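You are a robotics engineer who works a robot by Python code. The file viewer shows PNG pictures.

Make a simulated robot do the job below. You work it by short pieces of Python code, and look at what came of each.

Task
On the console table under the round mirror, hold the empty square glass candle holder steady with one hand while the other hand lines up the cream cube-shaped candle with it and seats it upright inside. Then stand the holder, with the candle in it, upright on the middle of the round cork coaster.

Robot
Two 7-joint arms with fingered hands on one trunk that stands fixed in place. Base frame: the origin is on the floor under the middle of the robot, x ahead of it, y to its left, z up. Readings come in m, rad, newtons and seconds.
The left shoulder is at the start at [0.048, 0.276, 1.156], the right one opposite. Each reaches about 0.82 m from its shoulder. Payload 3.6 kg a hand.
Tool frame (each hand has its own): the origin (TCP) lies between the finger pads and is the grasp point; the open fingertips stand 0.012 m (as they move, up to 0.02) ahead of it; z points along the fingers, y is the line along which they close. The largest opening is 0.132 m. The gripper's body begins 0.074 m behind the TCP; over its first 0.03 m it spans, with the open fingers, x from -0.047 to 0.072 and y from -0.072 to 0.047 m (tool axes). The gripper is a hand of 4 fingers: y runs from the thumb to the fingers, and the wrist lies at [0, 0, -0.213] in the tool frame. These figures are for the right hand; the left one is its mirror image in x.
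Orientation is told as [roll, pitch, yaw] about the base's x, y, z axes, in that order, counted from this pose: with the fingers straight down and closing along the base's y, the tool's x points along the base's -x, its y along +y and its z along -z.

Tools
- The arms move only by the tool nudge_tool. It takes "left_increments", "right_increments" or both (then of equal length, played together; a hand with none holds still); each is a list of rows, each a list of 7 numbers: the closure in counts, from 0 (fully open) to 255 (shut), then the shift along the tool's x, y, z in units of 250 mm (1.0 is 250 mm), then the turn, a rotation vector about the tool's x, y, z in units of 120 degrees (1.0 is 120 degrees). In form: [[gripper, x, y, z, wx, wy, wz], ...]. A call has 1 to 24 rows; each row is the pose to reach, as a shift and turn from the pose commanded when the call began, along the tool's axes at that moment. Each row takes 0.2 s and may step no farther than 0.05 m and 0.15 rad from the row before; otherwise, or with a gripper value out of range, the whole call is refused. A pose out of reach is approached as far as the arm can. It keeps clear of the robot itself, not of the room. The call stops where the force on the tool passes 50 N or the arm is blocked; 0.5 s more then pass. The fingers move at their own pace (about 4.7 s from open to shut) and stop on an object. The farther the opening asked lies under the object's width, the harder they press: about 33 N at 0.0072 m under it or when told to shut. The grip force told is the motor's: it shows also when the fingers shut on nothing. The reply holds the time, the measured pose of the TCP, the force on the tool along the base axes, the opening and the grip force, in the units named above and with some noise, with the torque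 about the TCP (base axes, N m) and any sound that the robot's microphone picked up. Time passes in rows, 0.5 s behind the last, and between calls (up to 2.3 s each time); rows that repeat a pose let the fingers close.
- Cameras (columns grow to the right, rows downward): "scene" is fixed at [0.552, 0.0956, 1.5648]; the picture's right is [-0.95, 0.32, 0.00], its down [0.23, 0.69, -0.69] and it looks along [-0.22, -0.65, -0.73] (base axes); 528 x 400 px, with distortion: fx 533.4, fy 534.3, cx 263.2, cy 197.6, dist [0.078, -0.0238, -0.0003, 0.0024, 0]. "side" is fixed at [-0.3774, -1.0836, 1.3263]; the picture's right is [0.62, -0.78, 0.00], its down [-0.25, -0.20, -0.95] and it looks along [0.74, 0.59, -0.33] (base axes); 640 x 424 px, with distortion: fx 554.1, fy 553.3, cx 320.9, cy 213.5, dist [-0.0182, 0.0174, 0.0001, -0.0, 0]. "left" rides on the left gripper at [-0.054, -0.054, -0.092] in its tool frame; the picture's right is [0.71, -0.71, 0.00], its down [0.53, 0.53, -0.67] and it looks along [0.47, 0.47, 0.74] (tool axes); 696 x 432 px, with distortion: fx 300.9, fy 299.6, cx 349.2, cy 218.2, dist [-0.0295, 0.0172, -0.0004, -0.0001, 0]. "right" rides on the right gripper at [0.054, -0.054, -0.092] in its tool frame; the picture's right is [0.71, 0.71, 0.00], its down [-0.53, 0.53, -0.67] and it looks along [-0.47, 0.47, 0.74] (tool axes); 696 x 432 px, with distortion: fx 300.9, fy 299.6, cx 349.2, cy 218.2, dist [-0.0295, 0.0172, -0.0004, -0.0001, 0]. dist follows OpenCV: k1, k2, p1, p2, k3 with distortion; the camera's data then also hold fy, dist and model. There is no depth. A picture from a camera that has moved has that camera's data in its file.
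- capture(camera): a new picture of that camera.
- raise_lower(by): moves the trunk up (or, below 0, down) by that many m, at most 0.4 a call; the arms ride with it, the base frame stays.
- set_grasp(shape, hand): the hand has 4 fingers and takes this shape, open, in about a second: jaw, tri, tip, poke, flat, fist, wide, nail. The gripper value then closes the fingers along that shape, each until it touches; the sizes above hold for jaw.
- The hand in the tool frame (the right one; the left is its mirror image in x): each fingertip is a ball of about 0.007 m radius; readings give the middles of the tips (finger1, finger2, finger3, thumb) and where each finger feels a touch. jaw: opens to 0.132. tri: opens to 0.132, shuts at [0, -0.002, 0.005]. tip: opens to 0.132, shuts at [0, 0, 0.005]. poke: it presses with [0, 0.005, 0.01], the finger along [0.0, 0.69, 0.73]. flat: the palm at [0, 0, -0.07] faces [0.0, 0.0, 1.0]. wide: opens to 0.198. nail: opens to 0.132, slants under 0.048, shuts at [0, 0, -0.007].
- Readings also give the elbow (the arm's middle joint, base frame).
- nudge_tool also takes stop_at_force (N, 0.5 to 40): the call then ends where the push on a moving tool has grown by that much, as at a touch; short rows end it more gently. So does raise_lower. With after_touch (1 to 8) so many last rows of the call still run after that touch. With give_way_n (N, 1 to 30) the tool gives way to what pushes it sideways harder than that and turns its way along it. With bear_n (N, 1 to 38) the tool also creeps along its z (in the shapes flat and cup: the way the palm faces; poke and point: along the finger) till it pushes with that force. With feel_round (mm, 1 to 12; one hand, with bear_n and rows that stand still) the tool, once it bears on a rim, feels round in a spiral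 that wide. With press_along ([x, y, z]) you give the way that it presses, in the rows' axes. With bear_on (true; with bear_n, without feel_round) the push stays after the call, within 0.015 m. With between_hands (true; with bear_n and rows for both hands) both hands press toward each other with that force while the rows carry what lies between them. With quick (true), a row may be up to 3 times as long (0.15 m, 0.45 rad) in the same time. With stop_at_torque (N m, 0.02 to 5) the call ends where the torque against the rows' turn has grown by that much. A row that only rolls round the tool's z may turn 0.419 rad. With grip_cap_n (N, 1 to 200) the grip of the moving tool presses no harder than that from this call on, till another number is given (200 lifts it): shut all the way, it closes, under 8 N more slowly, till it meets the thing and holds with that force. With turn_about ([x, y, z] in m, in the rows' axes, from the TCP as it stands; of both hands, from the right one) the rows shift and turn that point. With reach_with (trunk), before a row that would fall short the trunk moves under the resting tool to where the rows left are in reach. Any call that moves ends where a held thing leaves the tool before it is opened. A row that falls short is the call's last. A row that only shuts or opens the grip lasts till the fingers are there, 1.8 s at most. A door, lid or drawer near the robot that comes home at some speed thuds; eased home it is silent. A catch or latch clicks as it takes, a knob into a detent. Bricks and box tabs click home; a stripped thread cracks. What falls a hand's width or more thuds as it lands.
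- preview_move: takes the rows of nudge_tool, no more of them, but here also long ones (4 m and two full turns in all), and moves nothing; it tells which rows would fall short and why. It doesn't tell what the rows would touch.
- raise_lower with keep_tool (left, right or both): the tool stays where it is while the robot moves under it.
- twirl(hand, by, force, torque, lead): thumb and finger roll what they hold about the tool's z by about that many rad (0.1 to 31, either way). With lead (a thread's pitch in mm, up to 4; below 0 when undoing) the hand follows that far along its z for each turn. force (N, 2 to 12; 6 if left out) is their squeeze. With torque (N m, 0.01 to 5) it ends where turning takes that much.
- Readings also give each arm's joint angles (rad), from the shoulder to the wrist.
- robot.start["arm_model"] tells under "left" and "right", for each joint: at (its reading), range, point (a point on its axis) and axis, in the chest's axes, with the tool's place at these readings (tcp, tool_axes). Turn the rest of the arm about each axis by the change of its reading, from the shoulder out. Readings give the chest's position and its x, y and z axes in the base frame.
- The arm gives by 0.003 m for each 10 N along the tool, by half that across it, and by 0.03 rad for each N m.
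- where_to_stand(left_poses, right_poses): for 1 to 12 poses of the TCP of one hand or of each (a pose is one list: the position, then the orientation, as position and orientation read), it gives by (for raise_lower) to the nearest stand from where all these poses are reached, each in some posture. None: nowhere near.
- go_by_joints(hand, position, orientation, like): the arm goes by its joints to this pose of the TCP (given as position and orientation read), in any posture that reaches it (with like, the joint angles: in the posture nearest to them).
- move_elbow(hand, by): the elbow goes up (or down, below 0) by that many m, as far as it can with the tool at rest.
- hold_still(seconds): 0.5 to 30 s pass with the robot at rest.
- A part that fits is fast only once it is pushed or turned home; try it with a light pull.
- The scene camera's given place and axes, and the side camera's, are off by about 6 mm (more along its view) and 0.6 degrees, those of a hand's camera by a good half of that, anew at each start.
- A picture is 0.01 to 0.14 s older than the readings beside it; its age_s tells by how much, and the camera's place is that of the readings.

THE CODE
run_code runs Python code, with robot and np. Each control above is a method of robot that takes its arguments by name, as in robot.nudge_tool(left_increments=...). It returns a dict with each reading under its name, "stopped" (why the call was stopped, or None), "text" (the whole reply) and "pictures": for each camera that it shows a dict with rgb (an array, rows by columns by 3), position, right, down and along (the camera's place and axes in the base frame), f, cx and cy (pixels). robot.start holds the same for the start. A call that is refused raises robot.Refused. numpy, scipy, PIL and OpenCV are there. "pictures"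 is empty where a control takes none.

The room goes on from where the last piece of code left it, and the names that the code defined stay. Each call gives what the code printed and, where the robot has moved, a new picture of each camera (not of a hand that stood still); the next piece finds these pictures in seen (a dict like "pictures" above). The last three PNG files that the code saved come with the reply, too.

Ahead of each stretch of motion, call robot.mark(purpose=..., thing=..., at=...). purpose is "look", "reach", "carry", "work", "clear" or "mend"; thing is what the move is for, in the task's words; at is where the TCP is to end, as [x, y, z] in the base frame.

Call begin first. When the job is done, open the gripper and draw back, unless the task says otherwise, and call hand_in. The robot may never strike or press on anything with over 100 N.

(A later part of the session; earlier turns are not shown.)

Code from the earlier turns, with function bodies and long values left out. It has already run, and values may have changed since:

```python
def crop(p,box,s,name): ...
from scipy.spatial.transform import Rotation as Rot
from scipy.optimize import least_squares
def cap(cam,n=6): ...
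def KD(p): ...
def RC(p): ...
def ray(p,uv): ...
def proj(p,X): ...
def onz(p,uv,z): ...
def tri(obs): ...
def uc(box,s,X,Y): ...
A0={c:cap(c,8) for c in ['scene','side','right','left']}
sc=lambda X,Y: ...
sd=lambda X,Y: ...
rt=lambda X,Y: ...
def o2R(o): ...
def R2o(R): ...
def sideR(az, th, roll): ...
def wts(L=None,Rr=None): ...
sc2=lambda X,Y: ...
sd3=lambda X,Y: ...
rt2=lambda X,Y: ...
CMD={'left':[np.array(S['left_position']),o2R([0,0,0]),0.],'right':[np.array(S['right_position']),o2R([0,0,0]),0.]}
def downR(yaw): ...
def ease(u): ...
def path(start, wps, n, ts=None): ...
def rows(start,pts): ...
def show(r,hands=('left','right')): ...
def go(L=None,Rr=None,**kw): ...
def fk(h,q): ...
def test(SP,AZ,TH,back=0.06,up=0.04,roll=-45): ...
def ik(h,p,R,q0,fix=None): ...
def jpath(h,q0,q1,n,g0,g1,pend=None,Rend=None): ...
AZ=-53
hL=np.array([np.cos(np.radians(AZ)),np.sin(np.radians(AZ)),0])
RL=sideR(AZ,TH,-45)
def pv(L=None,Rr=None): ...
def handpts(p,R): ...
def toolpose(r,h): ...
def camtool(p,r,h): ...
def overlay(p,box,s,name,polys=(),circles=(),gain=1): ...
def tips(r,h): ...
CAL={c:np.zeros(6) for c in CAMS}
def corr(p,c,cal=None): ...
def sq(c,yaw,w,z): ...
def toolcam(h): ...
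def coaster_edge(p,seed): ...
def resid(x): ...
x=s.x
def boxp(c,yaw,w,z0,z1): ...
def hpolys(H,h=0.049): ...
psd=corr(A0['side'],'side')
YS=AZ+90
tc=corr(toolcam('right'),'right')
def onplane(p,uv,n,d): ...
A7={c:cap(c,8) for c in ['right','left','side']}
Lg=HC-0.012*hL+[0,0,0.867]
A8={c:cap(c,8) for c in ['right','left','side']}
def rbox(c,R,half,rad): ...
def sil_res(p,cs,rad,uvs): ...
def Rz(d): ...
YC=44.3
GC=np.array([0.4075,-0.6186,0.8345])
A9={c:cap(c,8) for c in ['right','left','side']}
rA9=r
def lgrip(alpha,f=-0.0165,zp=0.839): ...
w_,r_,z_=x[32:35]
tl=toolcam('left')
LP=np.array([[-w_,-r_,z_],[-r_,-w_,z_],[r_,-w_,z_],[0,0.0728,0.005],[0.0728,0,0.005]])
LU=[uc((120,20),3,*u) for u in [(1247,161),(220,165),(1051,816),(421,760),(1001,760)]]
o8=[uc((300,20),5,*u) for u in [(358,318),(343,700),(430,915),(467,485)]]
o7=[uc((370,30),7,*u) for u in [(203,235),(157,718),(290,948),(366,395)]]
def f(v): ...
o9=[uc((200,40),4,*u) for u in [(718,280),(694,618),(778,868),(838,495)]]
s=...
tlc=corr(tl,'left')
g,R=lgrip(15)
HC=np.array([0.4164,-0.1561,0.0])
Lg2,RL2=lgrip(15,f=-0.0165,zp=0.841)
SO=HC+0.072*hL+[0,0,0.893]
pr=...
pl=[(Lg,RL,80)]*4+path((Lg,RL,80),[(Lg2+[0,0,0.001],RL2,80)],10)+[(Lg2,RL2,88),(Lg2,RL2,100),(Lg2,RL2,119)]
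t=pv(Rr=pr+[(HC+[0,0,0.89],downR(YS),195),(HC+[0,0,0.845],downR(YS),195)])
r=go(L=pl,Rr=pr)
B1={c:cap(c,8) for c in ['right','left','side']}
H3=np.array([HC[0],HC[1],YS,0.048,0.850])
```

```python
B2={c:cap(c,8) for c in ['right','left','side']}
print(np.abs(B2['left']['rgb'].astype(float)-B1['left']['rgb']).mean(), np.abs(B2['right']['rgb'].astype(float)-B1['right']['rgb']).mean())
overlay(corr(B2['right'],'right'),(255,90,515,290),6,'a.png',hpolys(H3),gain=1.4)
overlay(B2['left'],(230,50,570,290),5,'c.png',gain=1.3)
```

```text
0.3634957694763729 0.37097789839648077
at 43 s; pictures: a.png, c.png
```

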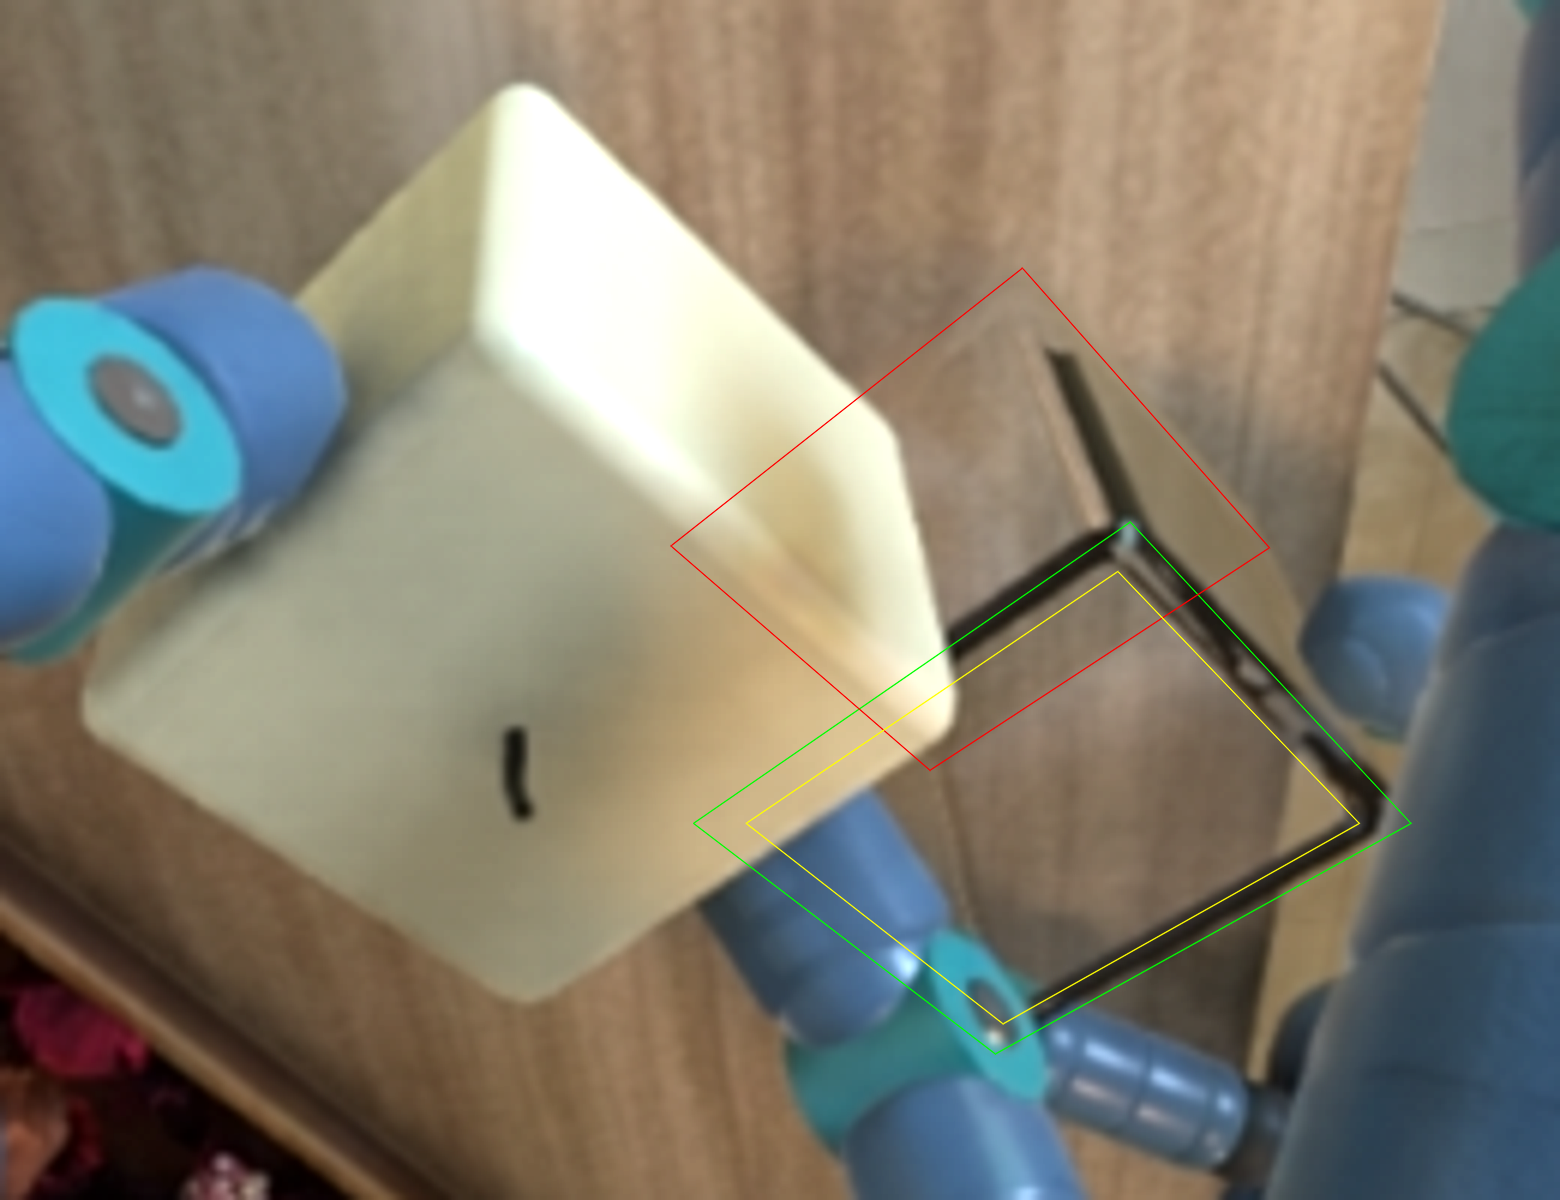

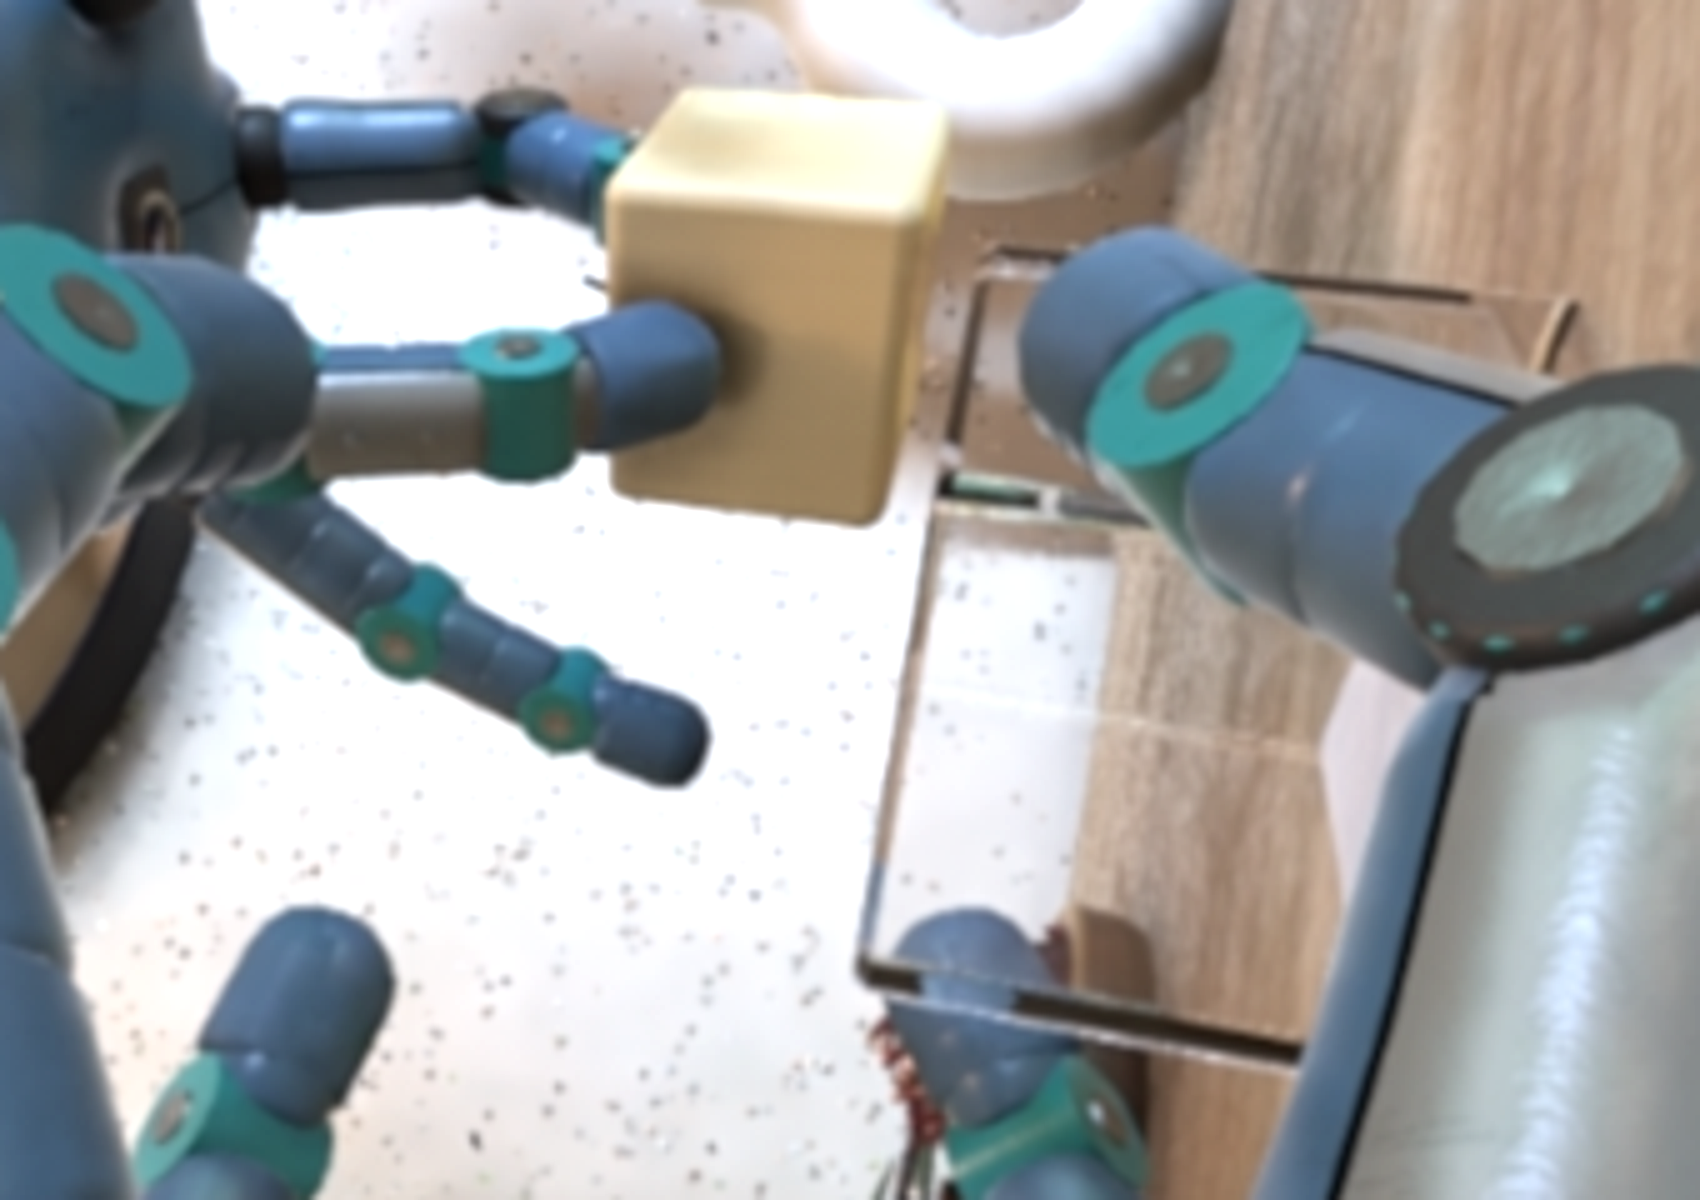

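```python
silR=[uc((255,90),6,*u) for u in [(522,83),(440,155),(330,268),(620,163),(740,280),(860,396),(915,525),(945,655),(900,767),(760,858),(600,964),(526,1003),(420,945),(280,853),(140,762),(82,708)]]
silL=[uc((230,50),5,*u) for u in [(750,90),(850,96),(650,135),(604,230),(609,470),(700,507),(820,524),(947,130),(940,230),(918,380)]]
pR=corr(B2['right'],'right'); pL=corr(B2['left'],'left')
def f(v):
    R=Rot.from_euler('xyz',v[3:6],degrees=True).as_matrix()
    cs=rbox(v[:3],R,[v[6]/2,v[6]/2,v[7]/2],v[8])
    return np.r_[sil_res(pR,cs,v[8],silR)/0.4,sil_res(pL,cs+v[9:12],v[8],silL)/0.4,(proj(pR,v[:3]+R[:,2]*v[7]/2)[0]-uc((255,90),6,516,736))/0.8,(v[8]-0.002)/0.001,v[9:12]/0.001]
s=least_squares(f,[0.46,-0.213,0.876,0,0,37,0.041,0.036,0.002,0,0,0],x_scale=[1e-3]*3+[1]*3+[1e-3]*6); print(s.x,s.fun.round(1)); CW=s.x
print('candle - cmd tcp',CW[:3]-CMD['right'][0])
def ft(v):
    R=Rot.from_euler('xyz',v[3:6],degrees=True).as_matrix()
    cs=rbox(v[:3],R,[CW[6]/2,CW[6]/2,CW[7]/2],CW[8])
    return np.r_[sil_res(tc,cs,CW[8],silR)/0.4]
s=least_squares(ft,[0,0,0.017,0,0,0],x_scale=[1e-3]*3+[1]*3); print('candle in tool',s.x); CT=s.x
# holder: vertical edges in left cam (points on lines), rim corners in right cam
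def line_res(p,A,B,uvs):
    Pp=proj(p,np.linspace(A,B,12)); out=[]
    for u in uvs:
        i=min(10,int(np.argmin(np.linalg.norm(Pp-u,axis=1)))); d=Pp[i+1]-Pp[i]; d/=np.linalg.norm(d); out.append(d[0]*(u-Pp[i])[1]-d[1]*(u-Pp[i])[0])
    return np.array(out)
ul=lambda *a:[uc((230,50),5,*u) for u in a]; ur=lambda *a:[uc((255,90),6,*u) for u in a]
def fh(v):
    R=Rot.from_euler('xyz',v[3:6],degrees=True).as_matrix(); c=v[:3]
    cs=rbox(c-R[:,2]*0.0245,R,[0.0263,0.0263,0.0245],0.003)+CW[9:12]
    m=c+sq([0,0],0,0.0463,-0.0005)@R.T; o=c+sq([0,0],0,0.0515,-0.0005)@R.T; k=c+sq([0,0],0,0.051,0)@R.T+CW[9:12]; ki=c+sq([0,0],0,0.044,0)@R.T+CW[9:12]
    return np.r_[sil_res(pL,cs,0.003,ul((1030,246),(1440,286),(1000,1013),(1280,1066),(880,810),(915,590),(963,340))),
        line_res(pL,k[3],k[3]-0.05*R[:,2],ul((990,492),(1120,512))),line_res(pL,ki[1],ki[1]-0.05*R[:,2],ul((1000,700),(1300,750))),
        line_res(pR,m[2],m[3],ur((1100,972),(1320,853))),line_res(pR,o[0],o[1],ur((990,615),(1070,558))),line_res(pR,o[0],o[3],ur((1180,580),(1360,775))),v[3:5]/3]
s=least_squares(fh,[0.4164,-0.156,0.85,0,0,37],x_scale=[1e-3]*3+[1]*3); print('holder',s.x,s.fun.round(1)); HW=s.x
```

```text
[ 0.4613 -0.213   0.8763  0.3649  1.279  37.4621  0.0416  0.0364  0.0026
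  0.0001  0.0013  0.0015] [ 0.7  0.  -0.4 -0.2 -0.   0.5 -0.5 -0.1 -0.3 -0.2  0.5 -0.6  0.6  0.
 -0.2 -0.3  0.4  0.2 -0.8  0.6  0.1 -0.6  1.  -1.3  1.3 -0.4 -0.1 -0.6
  0.6  0.1  1.3  1.5]
candle - cmd tcp [ 0.0016  0.0006 -0.0167]
candle in tool [-0.0007  0.001   0.0158 -0.408   0.9463 -0.3167]
holder [ 0.4172 -0.1566  0.8512 -0.8495 -0.3489 38.5292] [ 0.   0.2 -1.9 -1.6 -0.3  0.3 -0.6 -0.   0.7  1.2  2.1 -0.6  1.1 -0.2
 -0.4 -1.2  0.9 -0.3 -0.1]
at 43 s; pictures: none, as the robot has not moved
```

```python
Rc=Rot.from_euler('xyz',CW[3:6],degrees=True).as_matrix()
offp=CMD['right'][1].T@(CW[:3]-CMD['right'][0]); offR=CMD['right'][1].T@Rc
Rt=Rot.from_euler('xyz',[-0.2,0.1,38.1],degrees=True).as_matrix()@offR.T
pt=np.array([0.4172,-0.1566,0.8738])-Rt@offp; print(pt,R2o(Rt))
pr=path(CMD['right'],[(pt+0.012*hL+[0,0,0.002],Rt,195),(pt,Rt,195)],8)
t=pv(Rr=pr); print(t); assert t[0].startswith('every')
robot.mark(purpose='carry',thing='cream cube-shaped candle',at=pt.tolist())
r=go(Rr=pr); print({k:r.get(k) for k in ['left_fingertips','left_touch','left_finger_force','left_position','left_contact_force']})
B3={c:cap(c,8) for c in ['right','left','side']}; rB3=r
overlay(B3['right'],(255,30,435,270),6,'a.png',gain=1.3)
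overlay(B3['left'],(230,70,570,290),5,'c.png',gain=1.3)
overlay(B3['side'],(170,200,270,280),12,'b.png',gain=1.3)
```

```text
[ 0.4153 -0.1573  0.8905] [-0.0097 -0.0207  0.6571]
['every row is in reach']
right err [ 0.0005 -0.0002  0.0006] [-0.0028 -0.0001  0.0018]
stopped: None t 45.4
time: 45.4
right_position: [0.4158, -0.1575, 0.8911]
right_orientation: [-0.012, -0.019, 0.659]
right_contact_force: [0.5, 0.3, 0.2]
right_torque: [-0.01, -0.01, -0.04]
right_opening: 0.0391
right_finger_force: 8.9
right_shape: tip
right_fingertips: [[0.0753, -0.0005, 0.0041], [-0.0003, 0.0263, 0.0052], [-0.077, -0.0002, 0.0042], [0.0001, -0.025, 0.0051]]
right_touch: [-, [0.0001, 0.0227, 0.0052], -, [0.0005, -0.0199, 0.0049]]
right_joint angles: [1.311, 0.859, -1.237, 1.955, 1.445, -1.52, -0.876]
right_elbow: [0.3173, -0.4321, 1.1196]
right joints allow a turn about the tool's z of: [4.014, -2.094]
trunk travel left (down, up): [-0.411, 0.265]
chest position: [0.0084, -0.0004, 1.1335]
chest axes: [[0.9994, 0.0, -0.0349], [0.0, 1.0, 0.0], [0.0349, 0.0, 0.9994]]
{'left_fingertips': [[-0.0309, -0.0002, 0.0046], [0.0006, 0.031, 0.0046], [0.043, -0.0004, 0.0055], [-0.0003, -0.0449, 0.0046]], 'left_touch': [None, None, [0.04, -0.0037, 0.0052], [0.0029, -0.0423, 0.0052]], 'left_finger_force': 2.0, 'left_position': [0.3997, -0.1321, 0.8712], 'left_contact_force': [0.7, -0.4, -0.1]}
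at 45 s; pictures: scene, right, left, side, a.png, c.png, b.png
```

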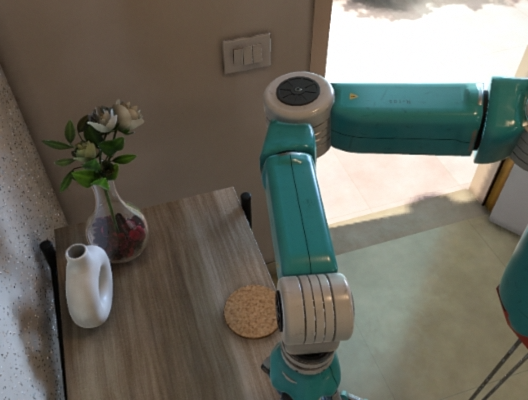

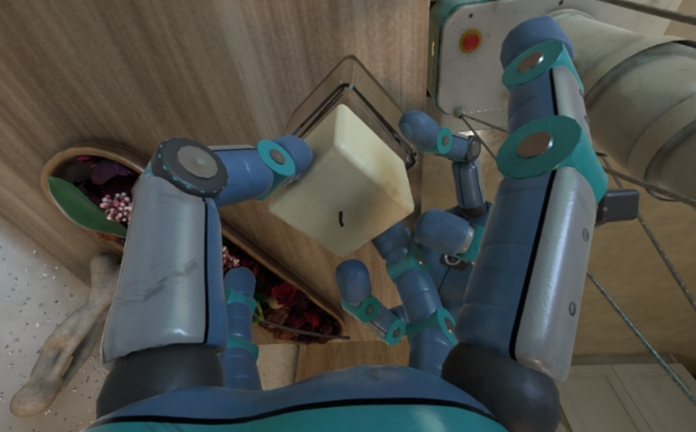

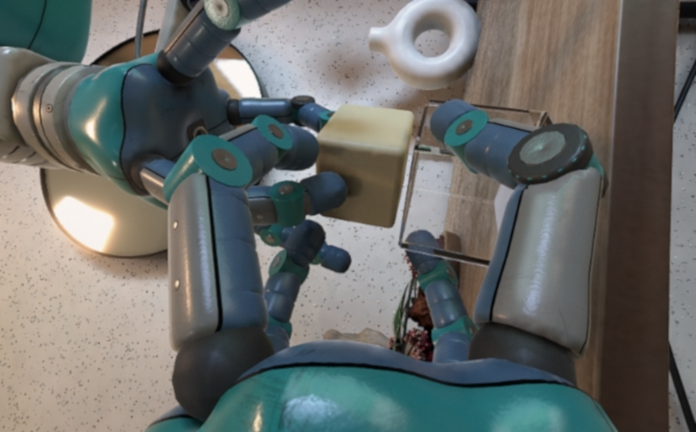

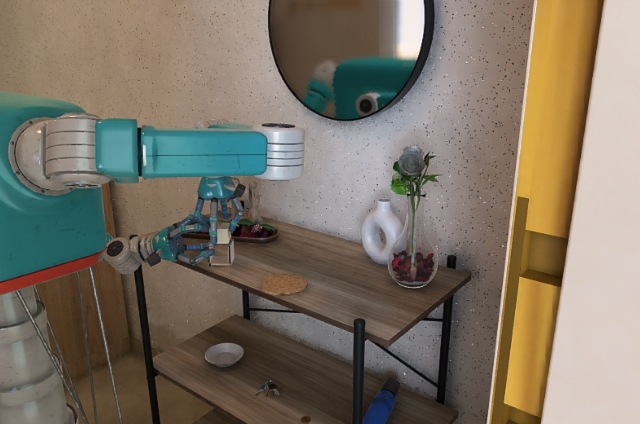

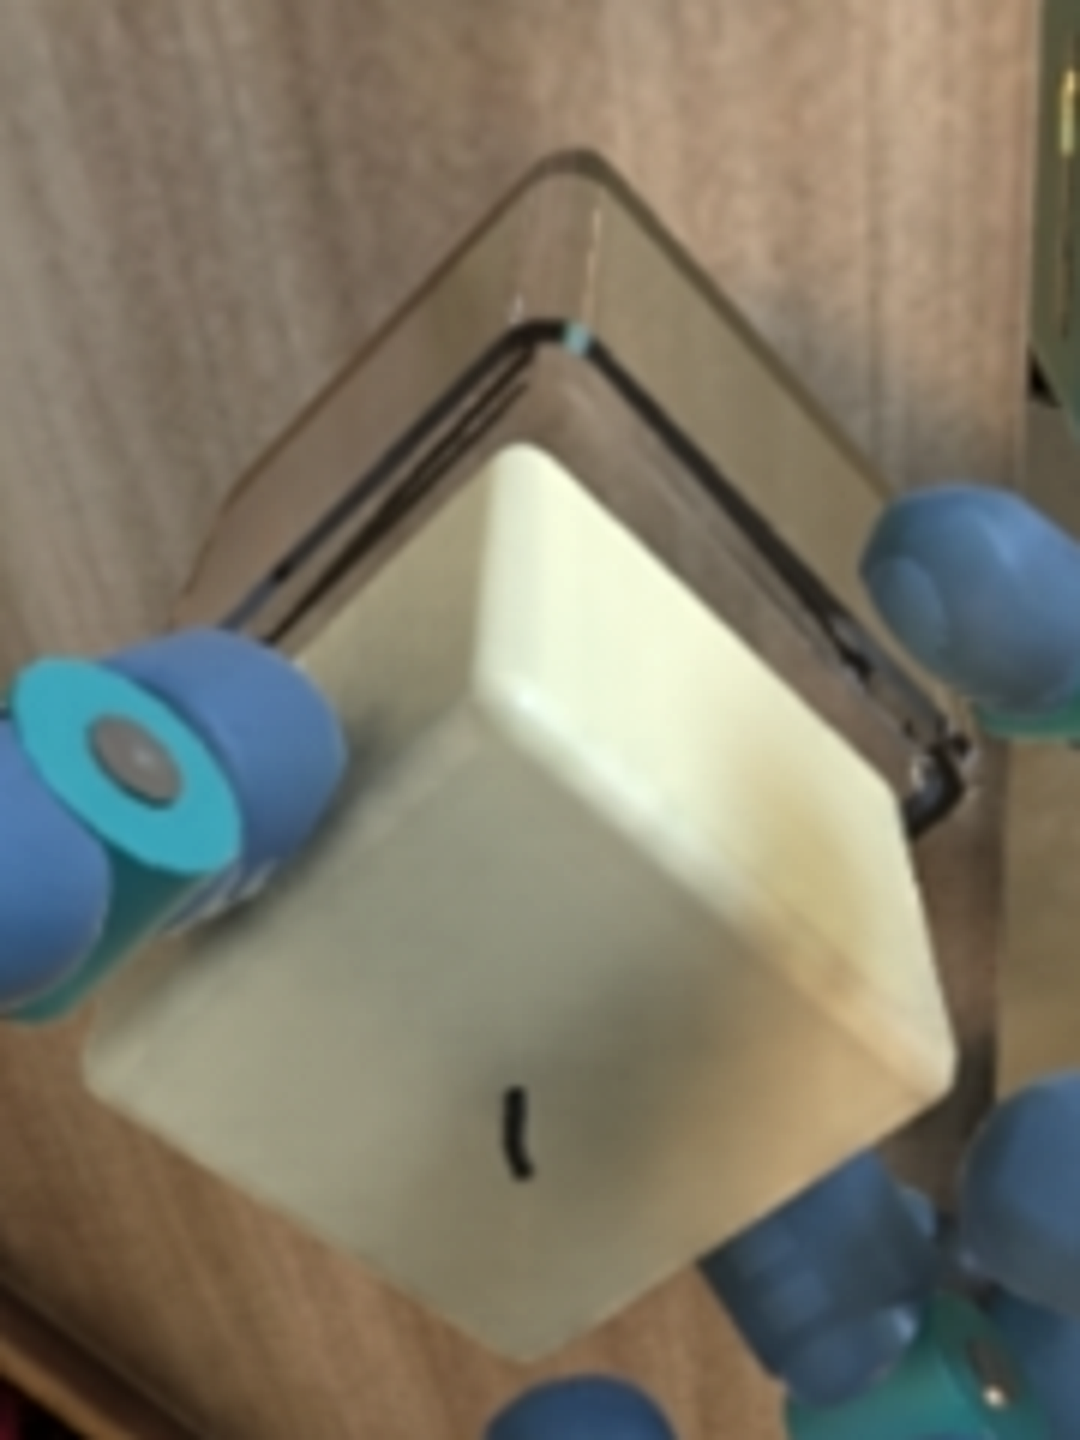

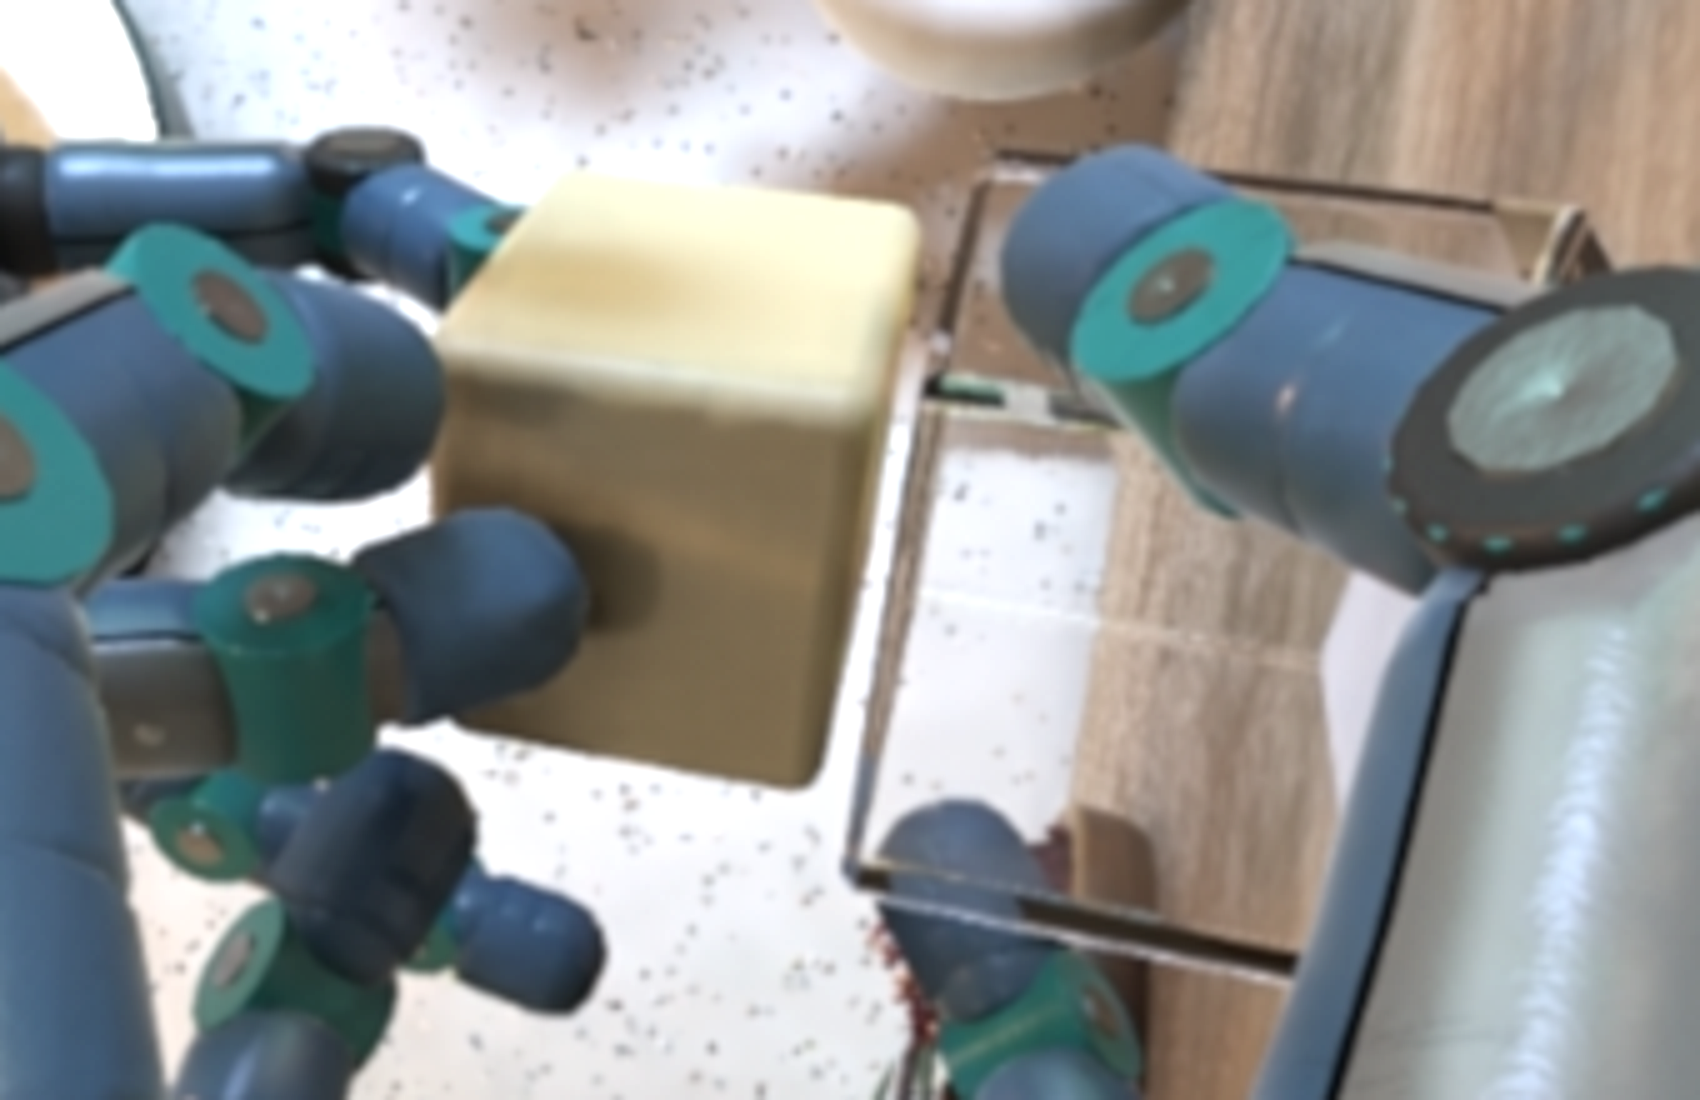

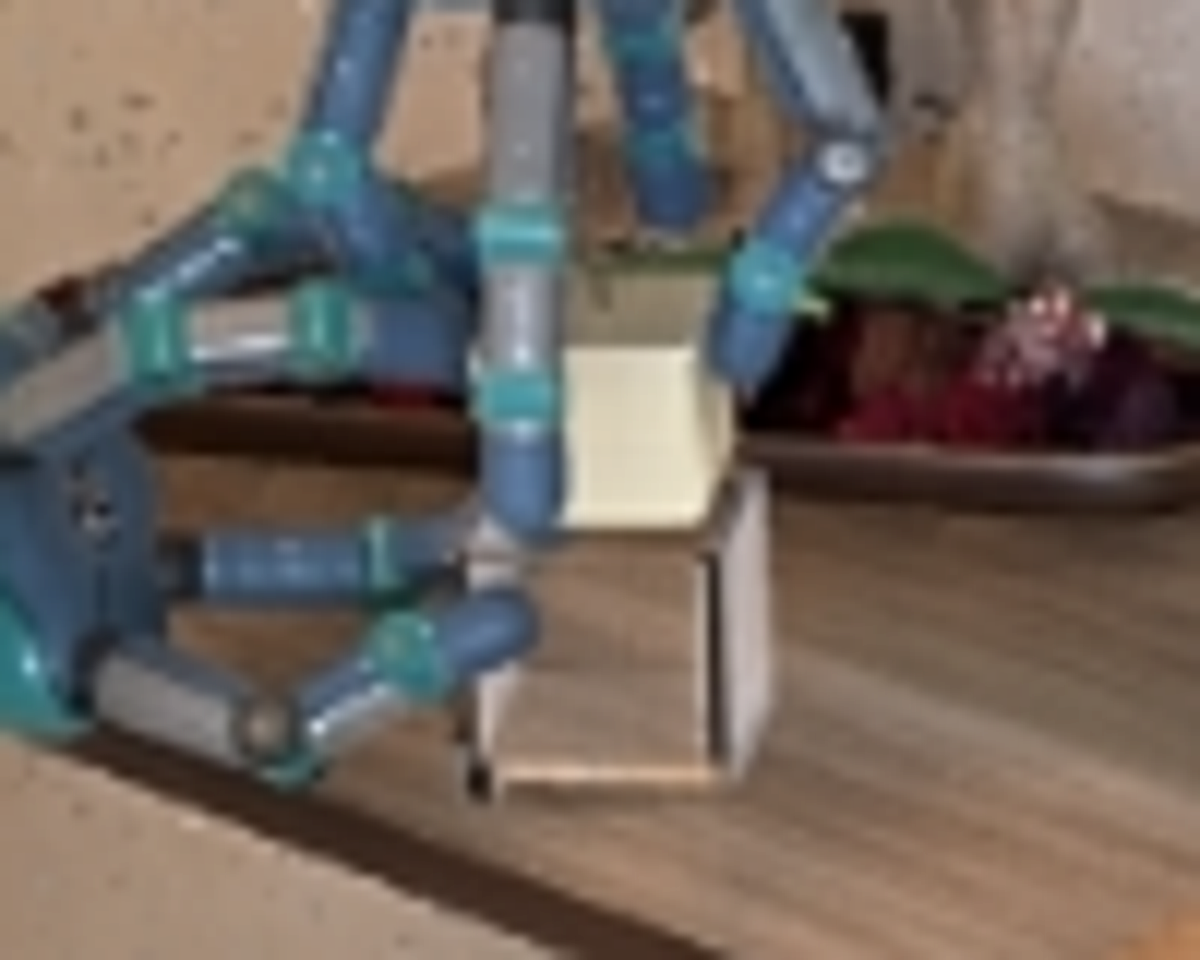

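```python
pR=corr(B3['right'],'right'); pL=corr(B3['left'],'left')
ul=lambda *a:[uc((230,70),5,*u) for u in a]; ur=lambda *a:[uc((255,30),6,*u) for u in a]
silL=ul((780,193),(870,201),(540,205),(470,295),(435,470),(520,742),(650,765),(770,786),(830,720),(865,560),(921,250))
def f(v):
    R=Rot.from_euler('xyz',v[3:6],degrees=True).as_matrix()
    cs=rbox(v[:3],R,[v[6]/2,v[6]/2,v[7]/2],v[8])
    e=[sil_res(pR,cs,v[8],silR)/0.4,sil_res(pL,cs+v[9:12],v[8],silL)/0.4,(proj(pR,v[:3]+R[:,2]*v[7]/2)[0]-uc((255,90),6,516,736))/0.8,[(v[8]-0.002)/0.001],v[9:12]/0.001]
    R=Rot.from_euler('xyz',v[15:18],degrees=True).as_matrix(); c=v[12:15]; W,Hh,rad=v[18:21]
    cs=rbox(c-R[:,2]*Hh/2,R,[W/2,W/2,Hh/2],rad)
    o=c+sq([0,0],0,W-0.0008,-0.0004)@R.T; k=c+sq([0,0],0,W-0.6*rad,0)@R.T+v[9:12]; ki=c+sq([0,0],0,0.044,0)@R.T+v[9:12]
    e+=[sil_res(pL,cs+v[9:12],rad,ul((1030,152),(1440,194),(1000,921),(1280,977),(868,710),(903,490),(956,240)))/0.5,
        line_res(pL,k[3],k[3]-0.05*R[:,2],ul((970,393),(1100,415)))/2,line_res(pL,ki[1],ki[1]-0.05*R[:,2],ul((1000,607),(1300,663)))/1.0,
        line_res(pR,o[0],o[1],ur((280,572),(470,378)))/0.5,line_res(pR,o[0],o[3],ur((640,396),(800,578)))/0.5,
        sil_res(pR,cs,rad,ur((300,418),(480,225),(680,245),(850,445),(200,555)))/1.0,[(W-0.0526)/0.0005,(Hh-0.049)/0.001,(rad-0.003)/0.001]]
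    return np.concatenate(e)
s=least_squares(f,[0.417,-0.1566,0.874,0,0,38,0.0416,0.0364,0.0026,0,0,0,0.417,-0.1566,0.852,0,0,38,0.0526,0.049,0.003],x_scale=[1e-3]*3+[1]*3+[1e-3]*9+[1]*3+[1e-3]*3)
V=s.x; print('candle',V[:9],'off',V[9:12],'\nholder',V[12:],s.fun.round(1))
Rc=Rot.from_euler('xyz',V[3:6],degrees=True).as_matrix(); Rh=Rot.from_euler('xyz',V[15:18],degrees=True).as_matrix()
print('candle bottom in holder frame',Rh.T@(V[:3]-Rc[:,2]*V[7]/2-V[12:15]),'rel rot',Rot.from_matrix(Rh.T@Rc).as_euler('xyz',degrees=True))
```

```text
candle [ 0.4154 -0.1579  0.875  -0.4192 -0.8071 37.7605  0.0413  0.036   0.0026] off [0.0016 0.002  0.    ] 
holder [ 0.4147 -0.1566  0.8533  0.7865  0.1118 38.3808  0.0524  0.0496  0.0044] [ 0.6 -0.2 -0.7 -0.   0.4  1.2 -0.5 -1.1  0.2 -0.1  0.3 -0.9  0.5  0.2
  0.2 -0.3 -0.2  1.  -0.6  0.  -0.2  0.8  0.2 -0.5 -0.9 -1.4  1.6  0.4
 -1.2  0.6  1.6  2.   0.  -0.  -0.  -0.6 -0.6 -0.1 -0.4  0.8 -0.5 -0.1
  1.9  3.5  1.1 -0.9 -2.1  2.   0.7 -0.3  1.5 -0.1  0.1 -0.5  0.6  1.4]
candle bottom in holder frame [-0.     -0.0016  0.0037] rel rot [-1.2045 -0.9273 -0.6076]
at 45 s; pictures: none, as the robot has not moved
```

```python
cb=V[:3]-Rc[:,2]*V[7]/2
dR=Rh@Rot.from_euler('xyz',[0.6,0.5,0.4],degrees=True).as_matrix()@Rh.T
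Rt=dR@CMD['right'][1]; pt=cb+dR@(CMD['right'][0]-cb)+Rh@np.array([0,0.0016,0]); print(pt-CMD['right'][0])
pr=[(np.array([pt[0],pt[1],z]),Rt,195) for z in [0.8895,0.887,0.884,0.880,0.875,0.870,0.866,0.8635,0.862]]
robot.mark(purpose='work',thing='cream cube-shaped candle',at=pr[-1][0].tolist())
r=go(Rr=pr,stop_at_force=3); print({k:r.get(k) for k in ['left_fingertips','left_touch','left_finger_force','left_position','left_contact_force']})
B4={c:cap(c,8) for c in ['right','left','side']}; rB4=r
overlay(B4['right'],(235,50,455,290),5,'a.png',gain=1.3)
overlay(B4['left'],(230,70,570,290),5,'c.png',gain=1.3)
```

```text
[-0.0006  0.0012  0.    ]
right err [0.0001 0.0003 0.0027] [0.0007 0.0029 0.003 ]
CMD reset
stopped: stopped in row 9 (right hand): the force on the tool changed by as much as was asked; the commanded pose now lies on the row's line, as far along as the tool got t 47.8
time: 47.8
right_position: [0.4148, -0.1559, 0.8647]
right_orientation: [0.003, -0.01, 0.667]
right_contact_force: [-0.3, -0.7, 0.1]
right_torque: [0.03, -0.04, 0.01]
right_opening: 0.039
right_finger_force: 8.4
right_shape: tip
right_fingertips: [[0.0753, -0.0005, 0.0041], [-0.0007, 0.0252, 0.0041], [-0.077, -0.0002, 0.0042], [0.0001, -0.025, 0.0051]]
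right_touch: [-, [-0.0001, 0.0228, 0.0041], -, [-0.0005, -0.021, 0.0056]]
right_joint angles: [1.269, 0.836, -1.264, 1.929, 1.407, -1.487, -0.899]
right_elbow: [0.3195, -0.4282, 1.1063]
right joints allow a turn about the tool's z of: [4.014, -2.094]
trunk travel left (down, up): [-0.41, 0.266]
chest position: [0.0085, -0.0004, 1.1334]
chest axes: [[0.9994, 0.0, -0.0349], [0.0, 1.0, 0.0], [0.0349, 0.0, 0.9994]]
stopped in row 9 (right hand): the force on the tool changed by as much as was asked; the commanded pose now lies on the row's line, as far along as the tool got
{'left_fingertips': [[-0.0285, 0.0, 0.0034], [0.0005, 0.0292, 0.003], [0.0424, -0.0007, 0.005], [0.0001, -0.0441, 0.0054]], 'left_touch': [None, None, [0.039, -0.0027, 0.0048], [0.003, -0.0405, 0.0048]], 'left_finger_force': 6.3, 'left_position': [0.3996, -0.1321, 0.8709], 'left_contact_force': [-0.2, -0.3, -0.3]}
at 48 s; pictures: scene, right, side, a.png, c.png
```

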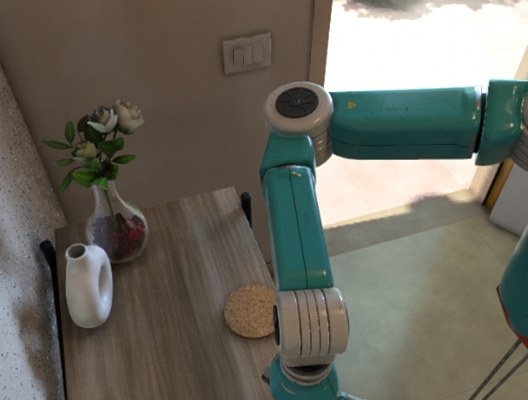

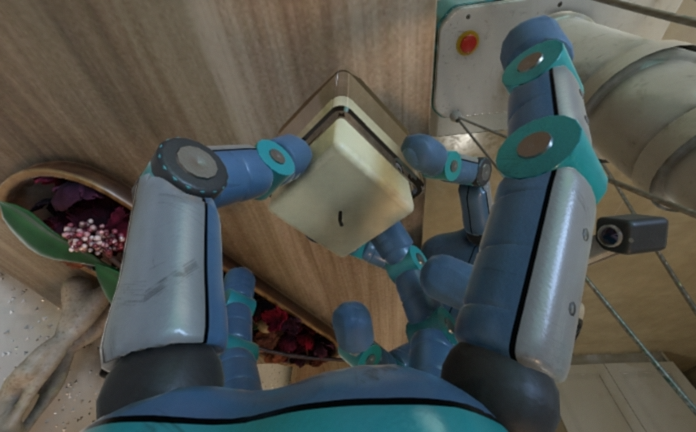

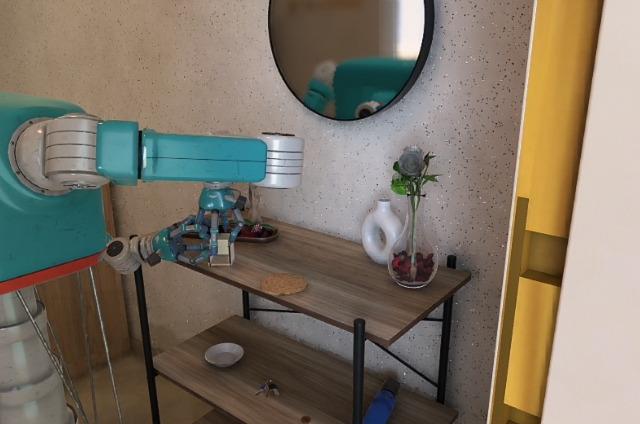

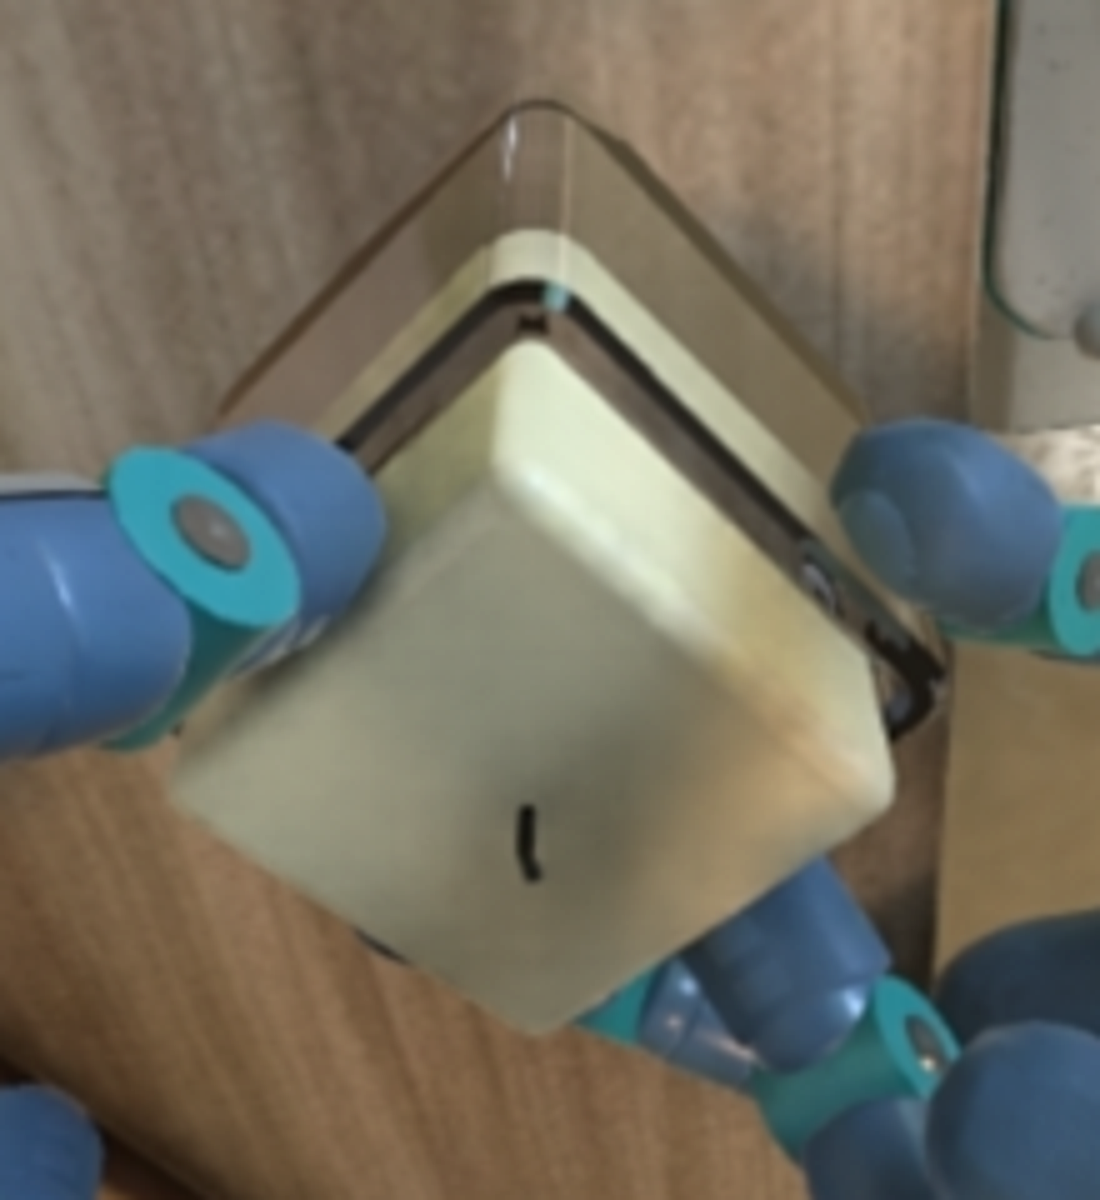

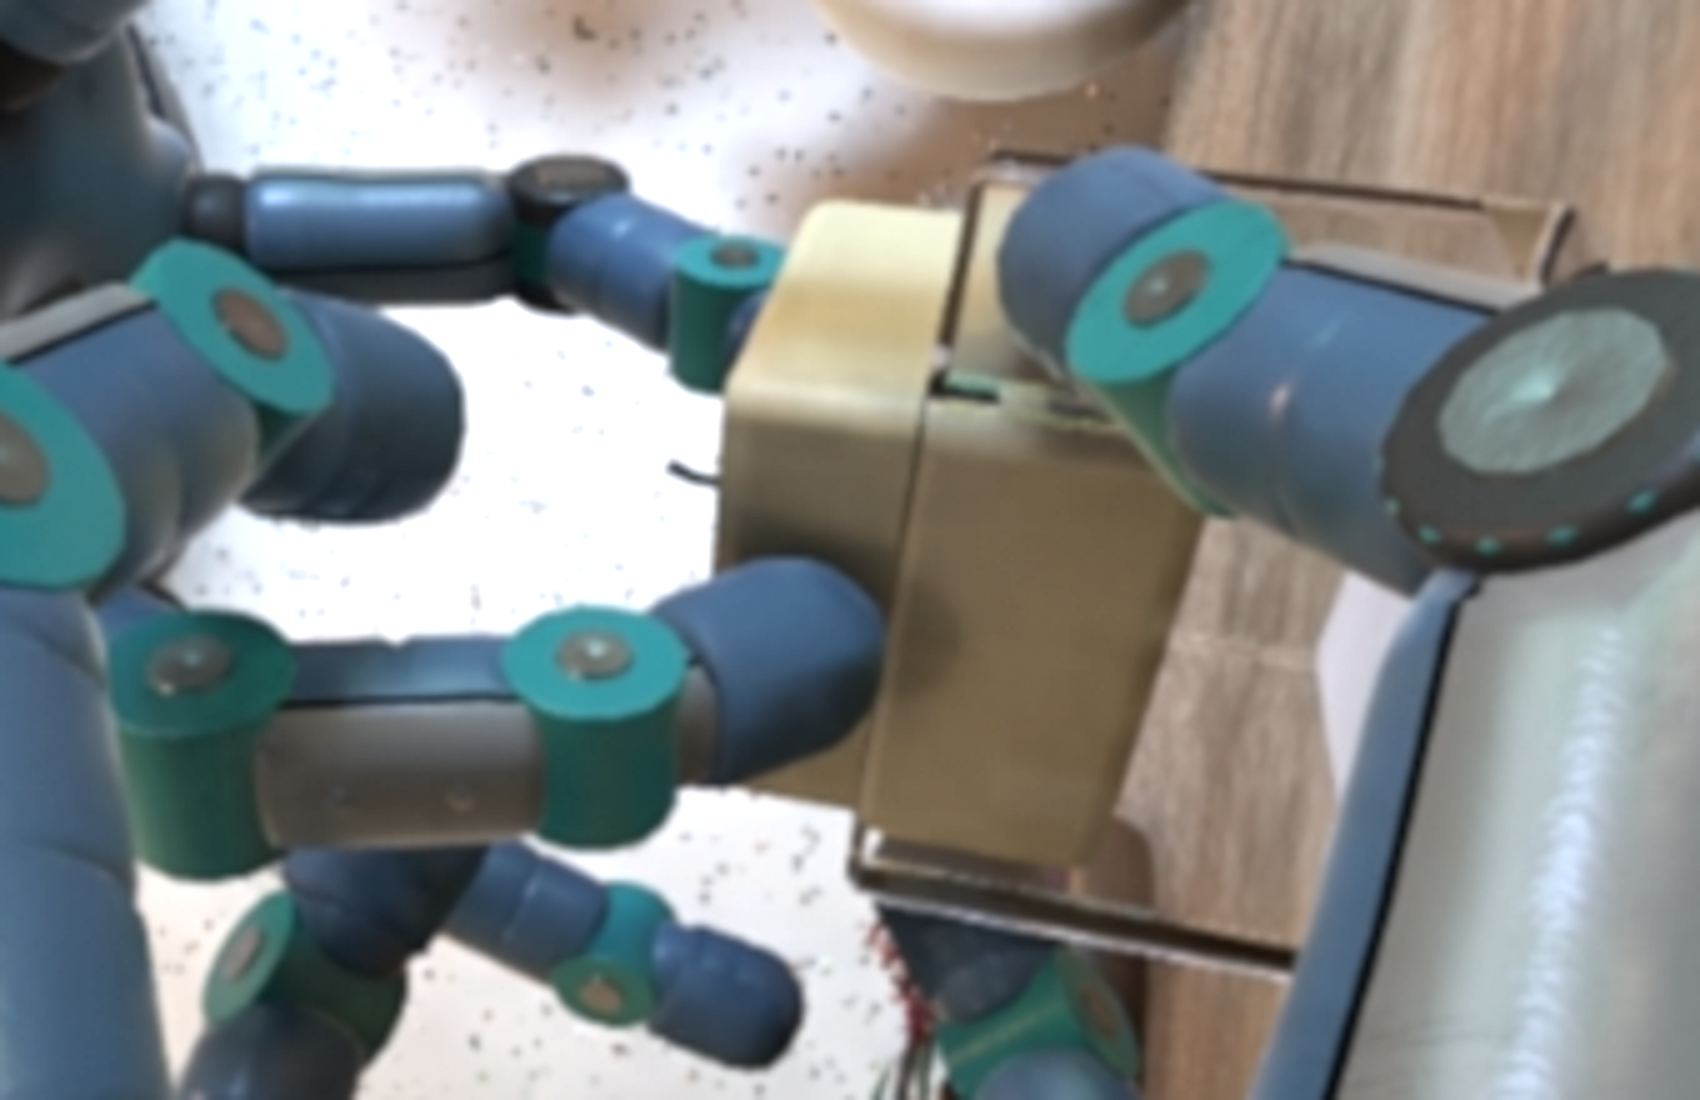

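```python
CMD['right']=[np.array([pt[0],pt[1],0.8647]),Rt,195]
a=CMD['right'][0]; b=CMD['left'][0]
dz=[0.0015,0.003,0.003,0.003,0.003]
pr=[(a-[0,0,d],Rt,g) for d,g in zip(dz,[195,195,195,170,150])]
pl=[(b-[0,0,d],RL2,119) for d in dz]
t=pv(L=pl,Rr=pr); print(t); assert t[0].startswith('every')
robot.mark(purpose='work',thing='cream cube-shaped candle',at=pr[-1][0].tolist())
r=go(L=pl,Rr=pr)
B5={c:cap(c,8) for c in ['right','left','side']}; rB5=r
overlay(B5['right'],(235,50,455,290),5,'a.png',gain=1.3)
overlay(B5['left'],(230,70,570,290),5,'c.png',gain=1.3)
overlay(B5['side'],(170,200,270,280),12,'b.png',gain=1.3)
```

```text
['every row is in reach']
left err [-0.0002 -0.0001  0.0009] [-0.0044 -0.0027 -0.0031]
right err [-0.0004  0.0005 -0.0013] [0.0007 0.0029 0.003 ]
stopped: None t 49.9
time: 49.9
left_position: [0.3983, -0.1324, 0.869]
left_orientation: [1.94, -0.751, -2.757]
left_contact_force: [-0.3, 0.5, 3.7]
left_mean force: [0.22, 0.16, 3.51]
left_torque: [0.0, -0.02, 0.04]
left_opening: 0.0697
left_finger_force: 1.3
left_shape: jaw
left_fingertips: [[-0.0369, 0.0002, 0.0052], [-0.0005, 0.0356, 0.0047], [0.0428, 0.0003, 0.0067], [0.0009, -0.0447, 0.0045]]
left_touch: [-, -, [0.0405, -0.0024, 0.0059], [0.0027, -0.0421, 0.0056]]
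left_joint angles: [0.686, 0.248, -1.422, 1.548, -1.583, -0.71, 3.014]
left_elbow: [0.2305, 0.3066, 0.8918]
right_position: [0.4143, -0.1557, 0.8604]
right_orientation: [0.003, -0.01, 0.667]
right_contact_force: [-0.9, 0.2, -0.2]
right_mean force: [-0.2, -0.58, 2.8]
right_torque: [0.02, -0.02, 0.0]
right_opening: 0.0569
right_finger_force: 0.0
right_shape: tip
right_fingertips: [[0.0951, 0.0, -0.0081], [0.0, 0.035, 0.0051], [-0.0954, -0.0002, -0.0082], [0.0, -0.0341, 0.0053]]
right_joint angles: [1.264, 0.831, -1.269, 1.923, 1.398, -1.484, -0.899]
right_elbow: [0.318, -0.4304, 1.1031]
left joints allow a turn about the tool's z of: [6.283, 0.0]
right joints allow a turn about the tool's z of: [4.014, -2.094]
trunk travel left (down, up): [-0.41, 0.266]
chest position: [0.0081, -0.0003, 1.1337]
chest axes: [[0.9994, 0.0, -0.0345], [0.0, 1.0, -0.0001], [0.0345, 0.0001, 0.9994]]
at 50 s; pictures: scene, right, left, side, a.png, c.png, b.png
```

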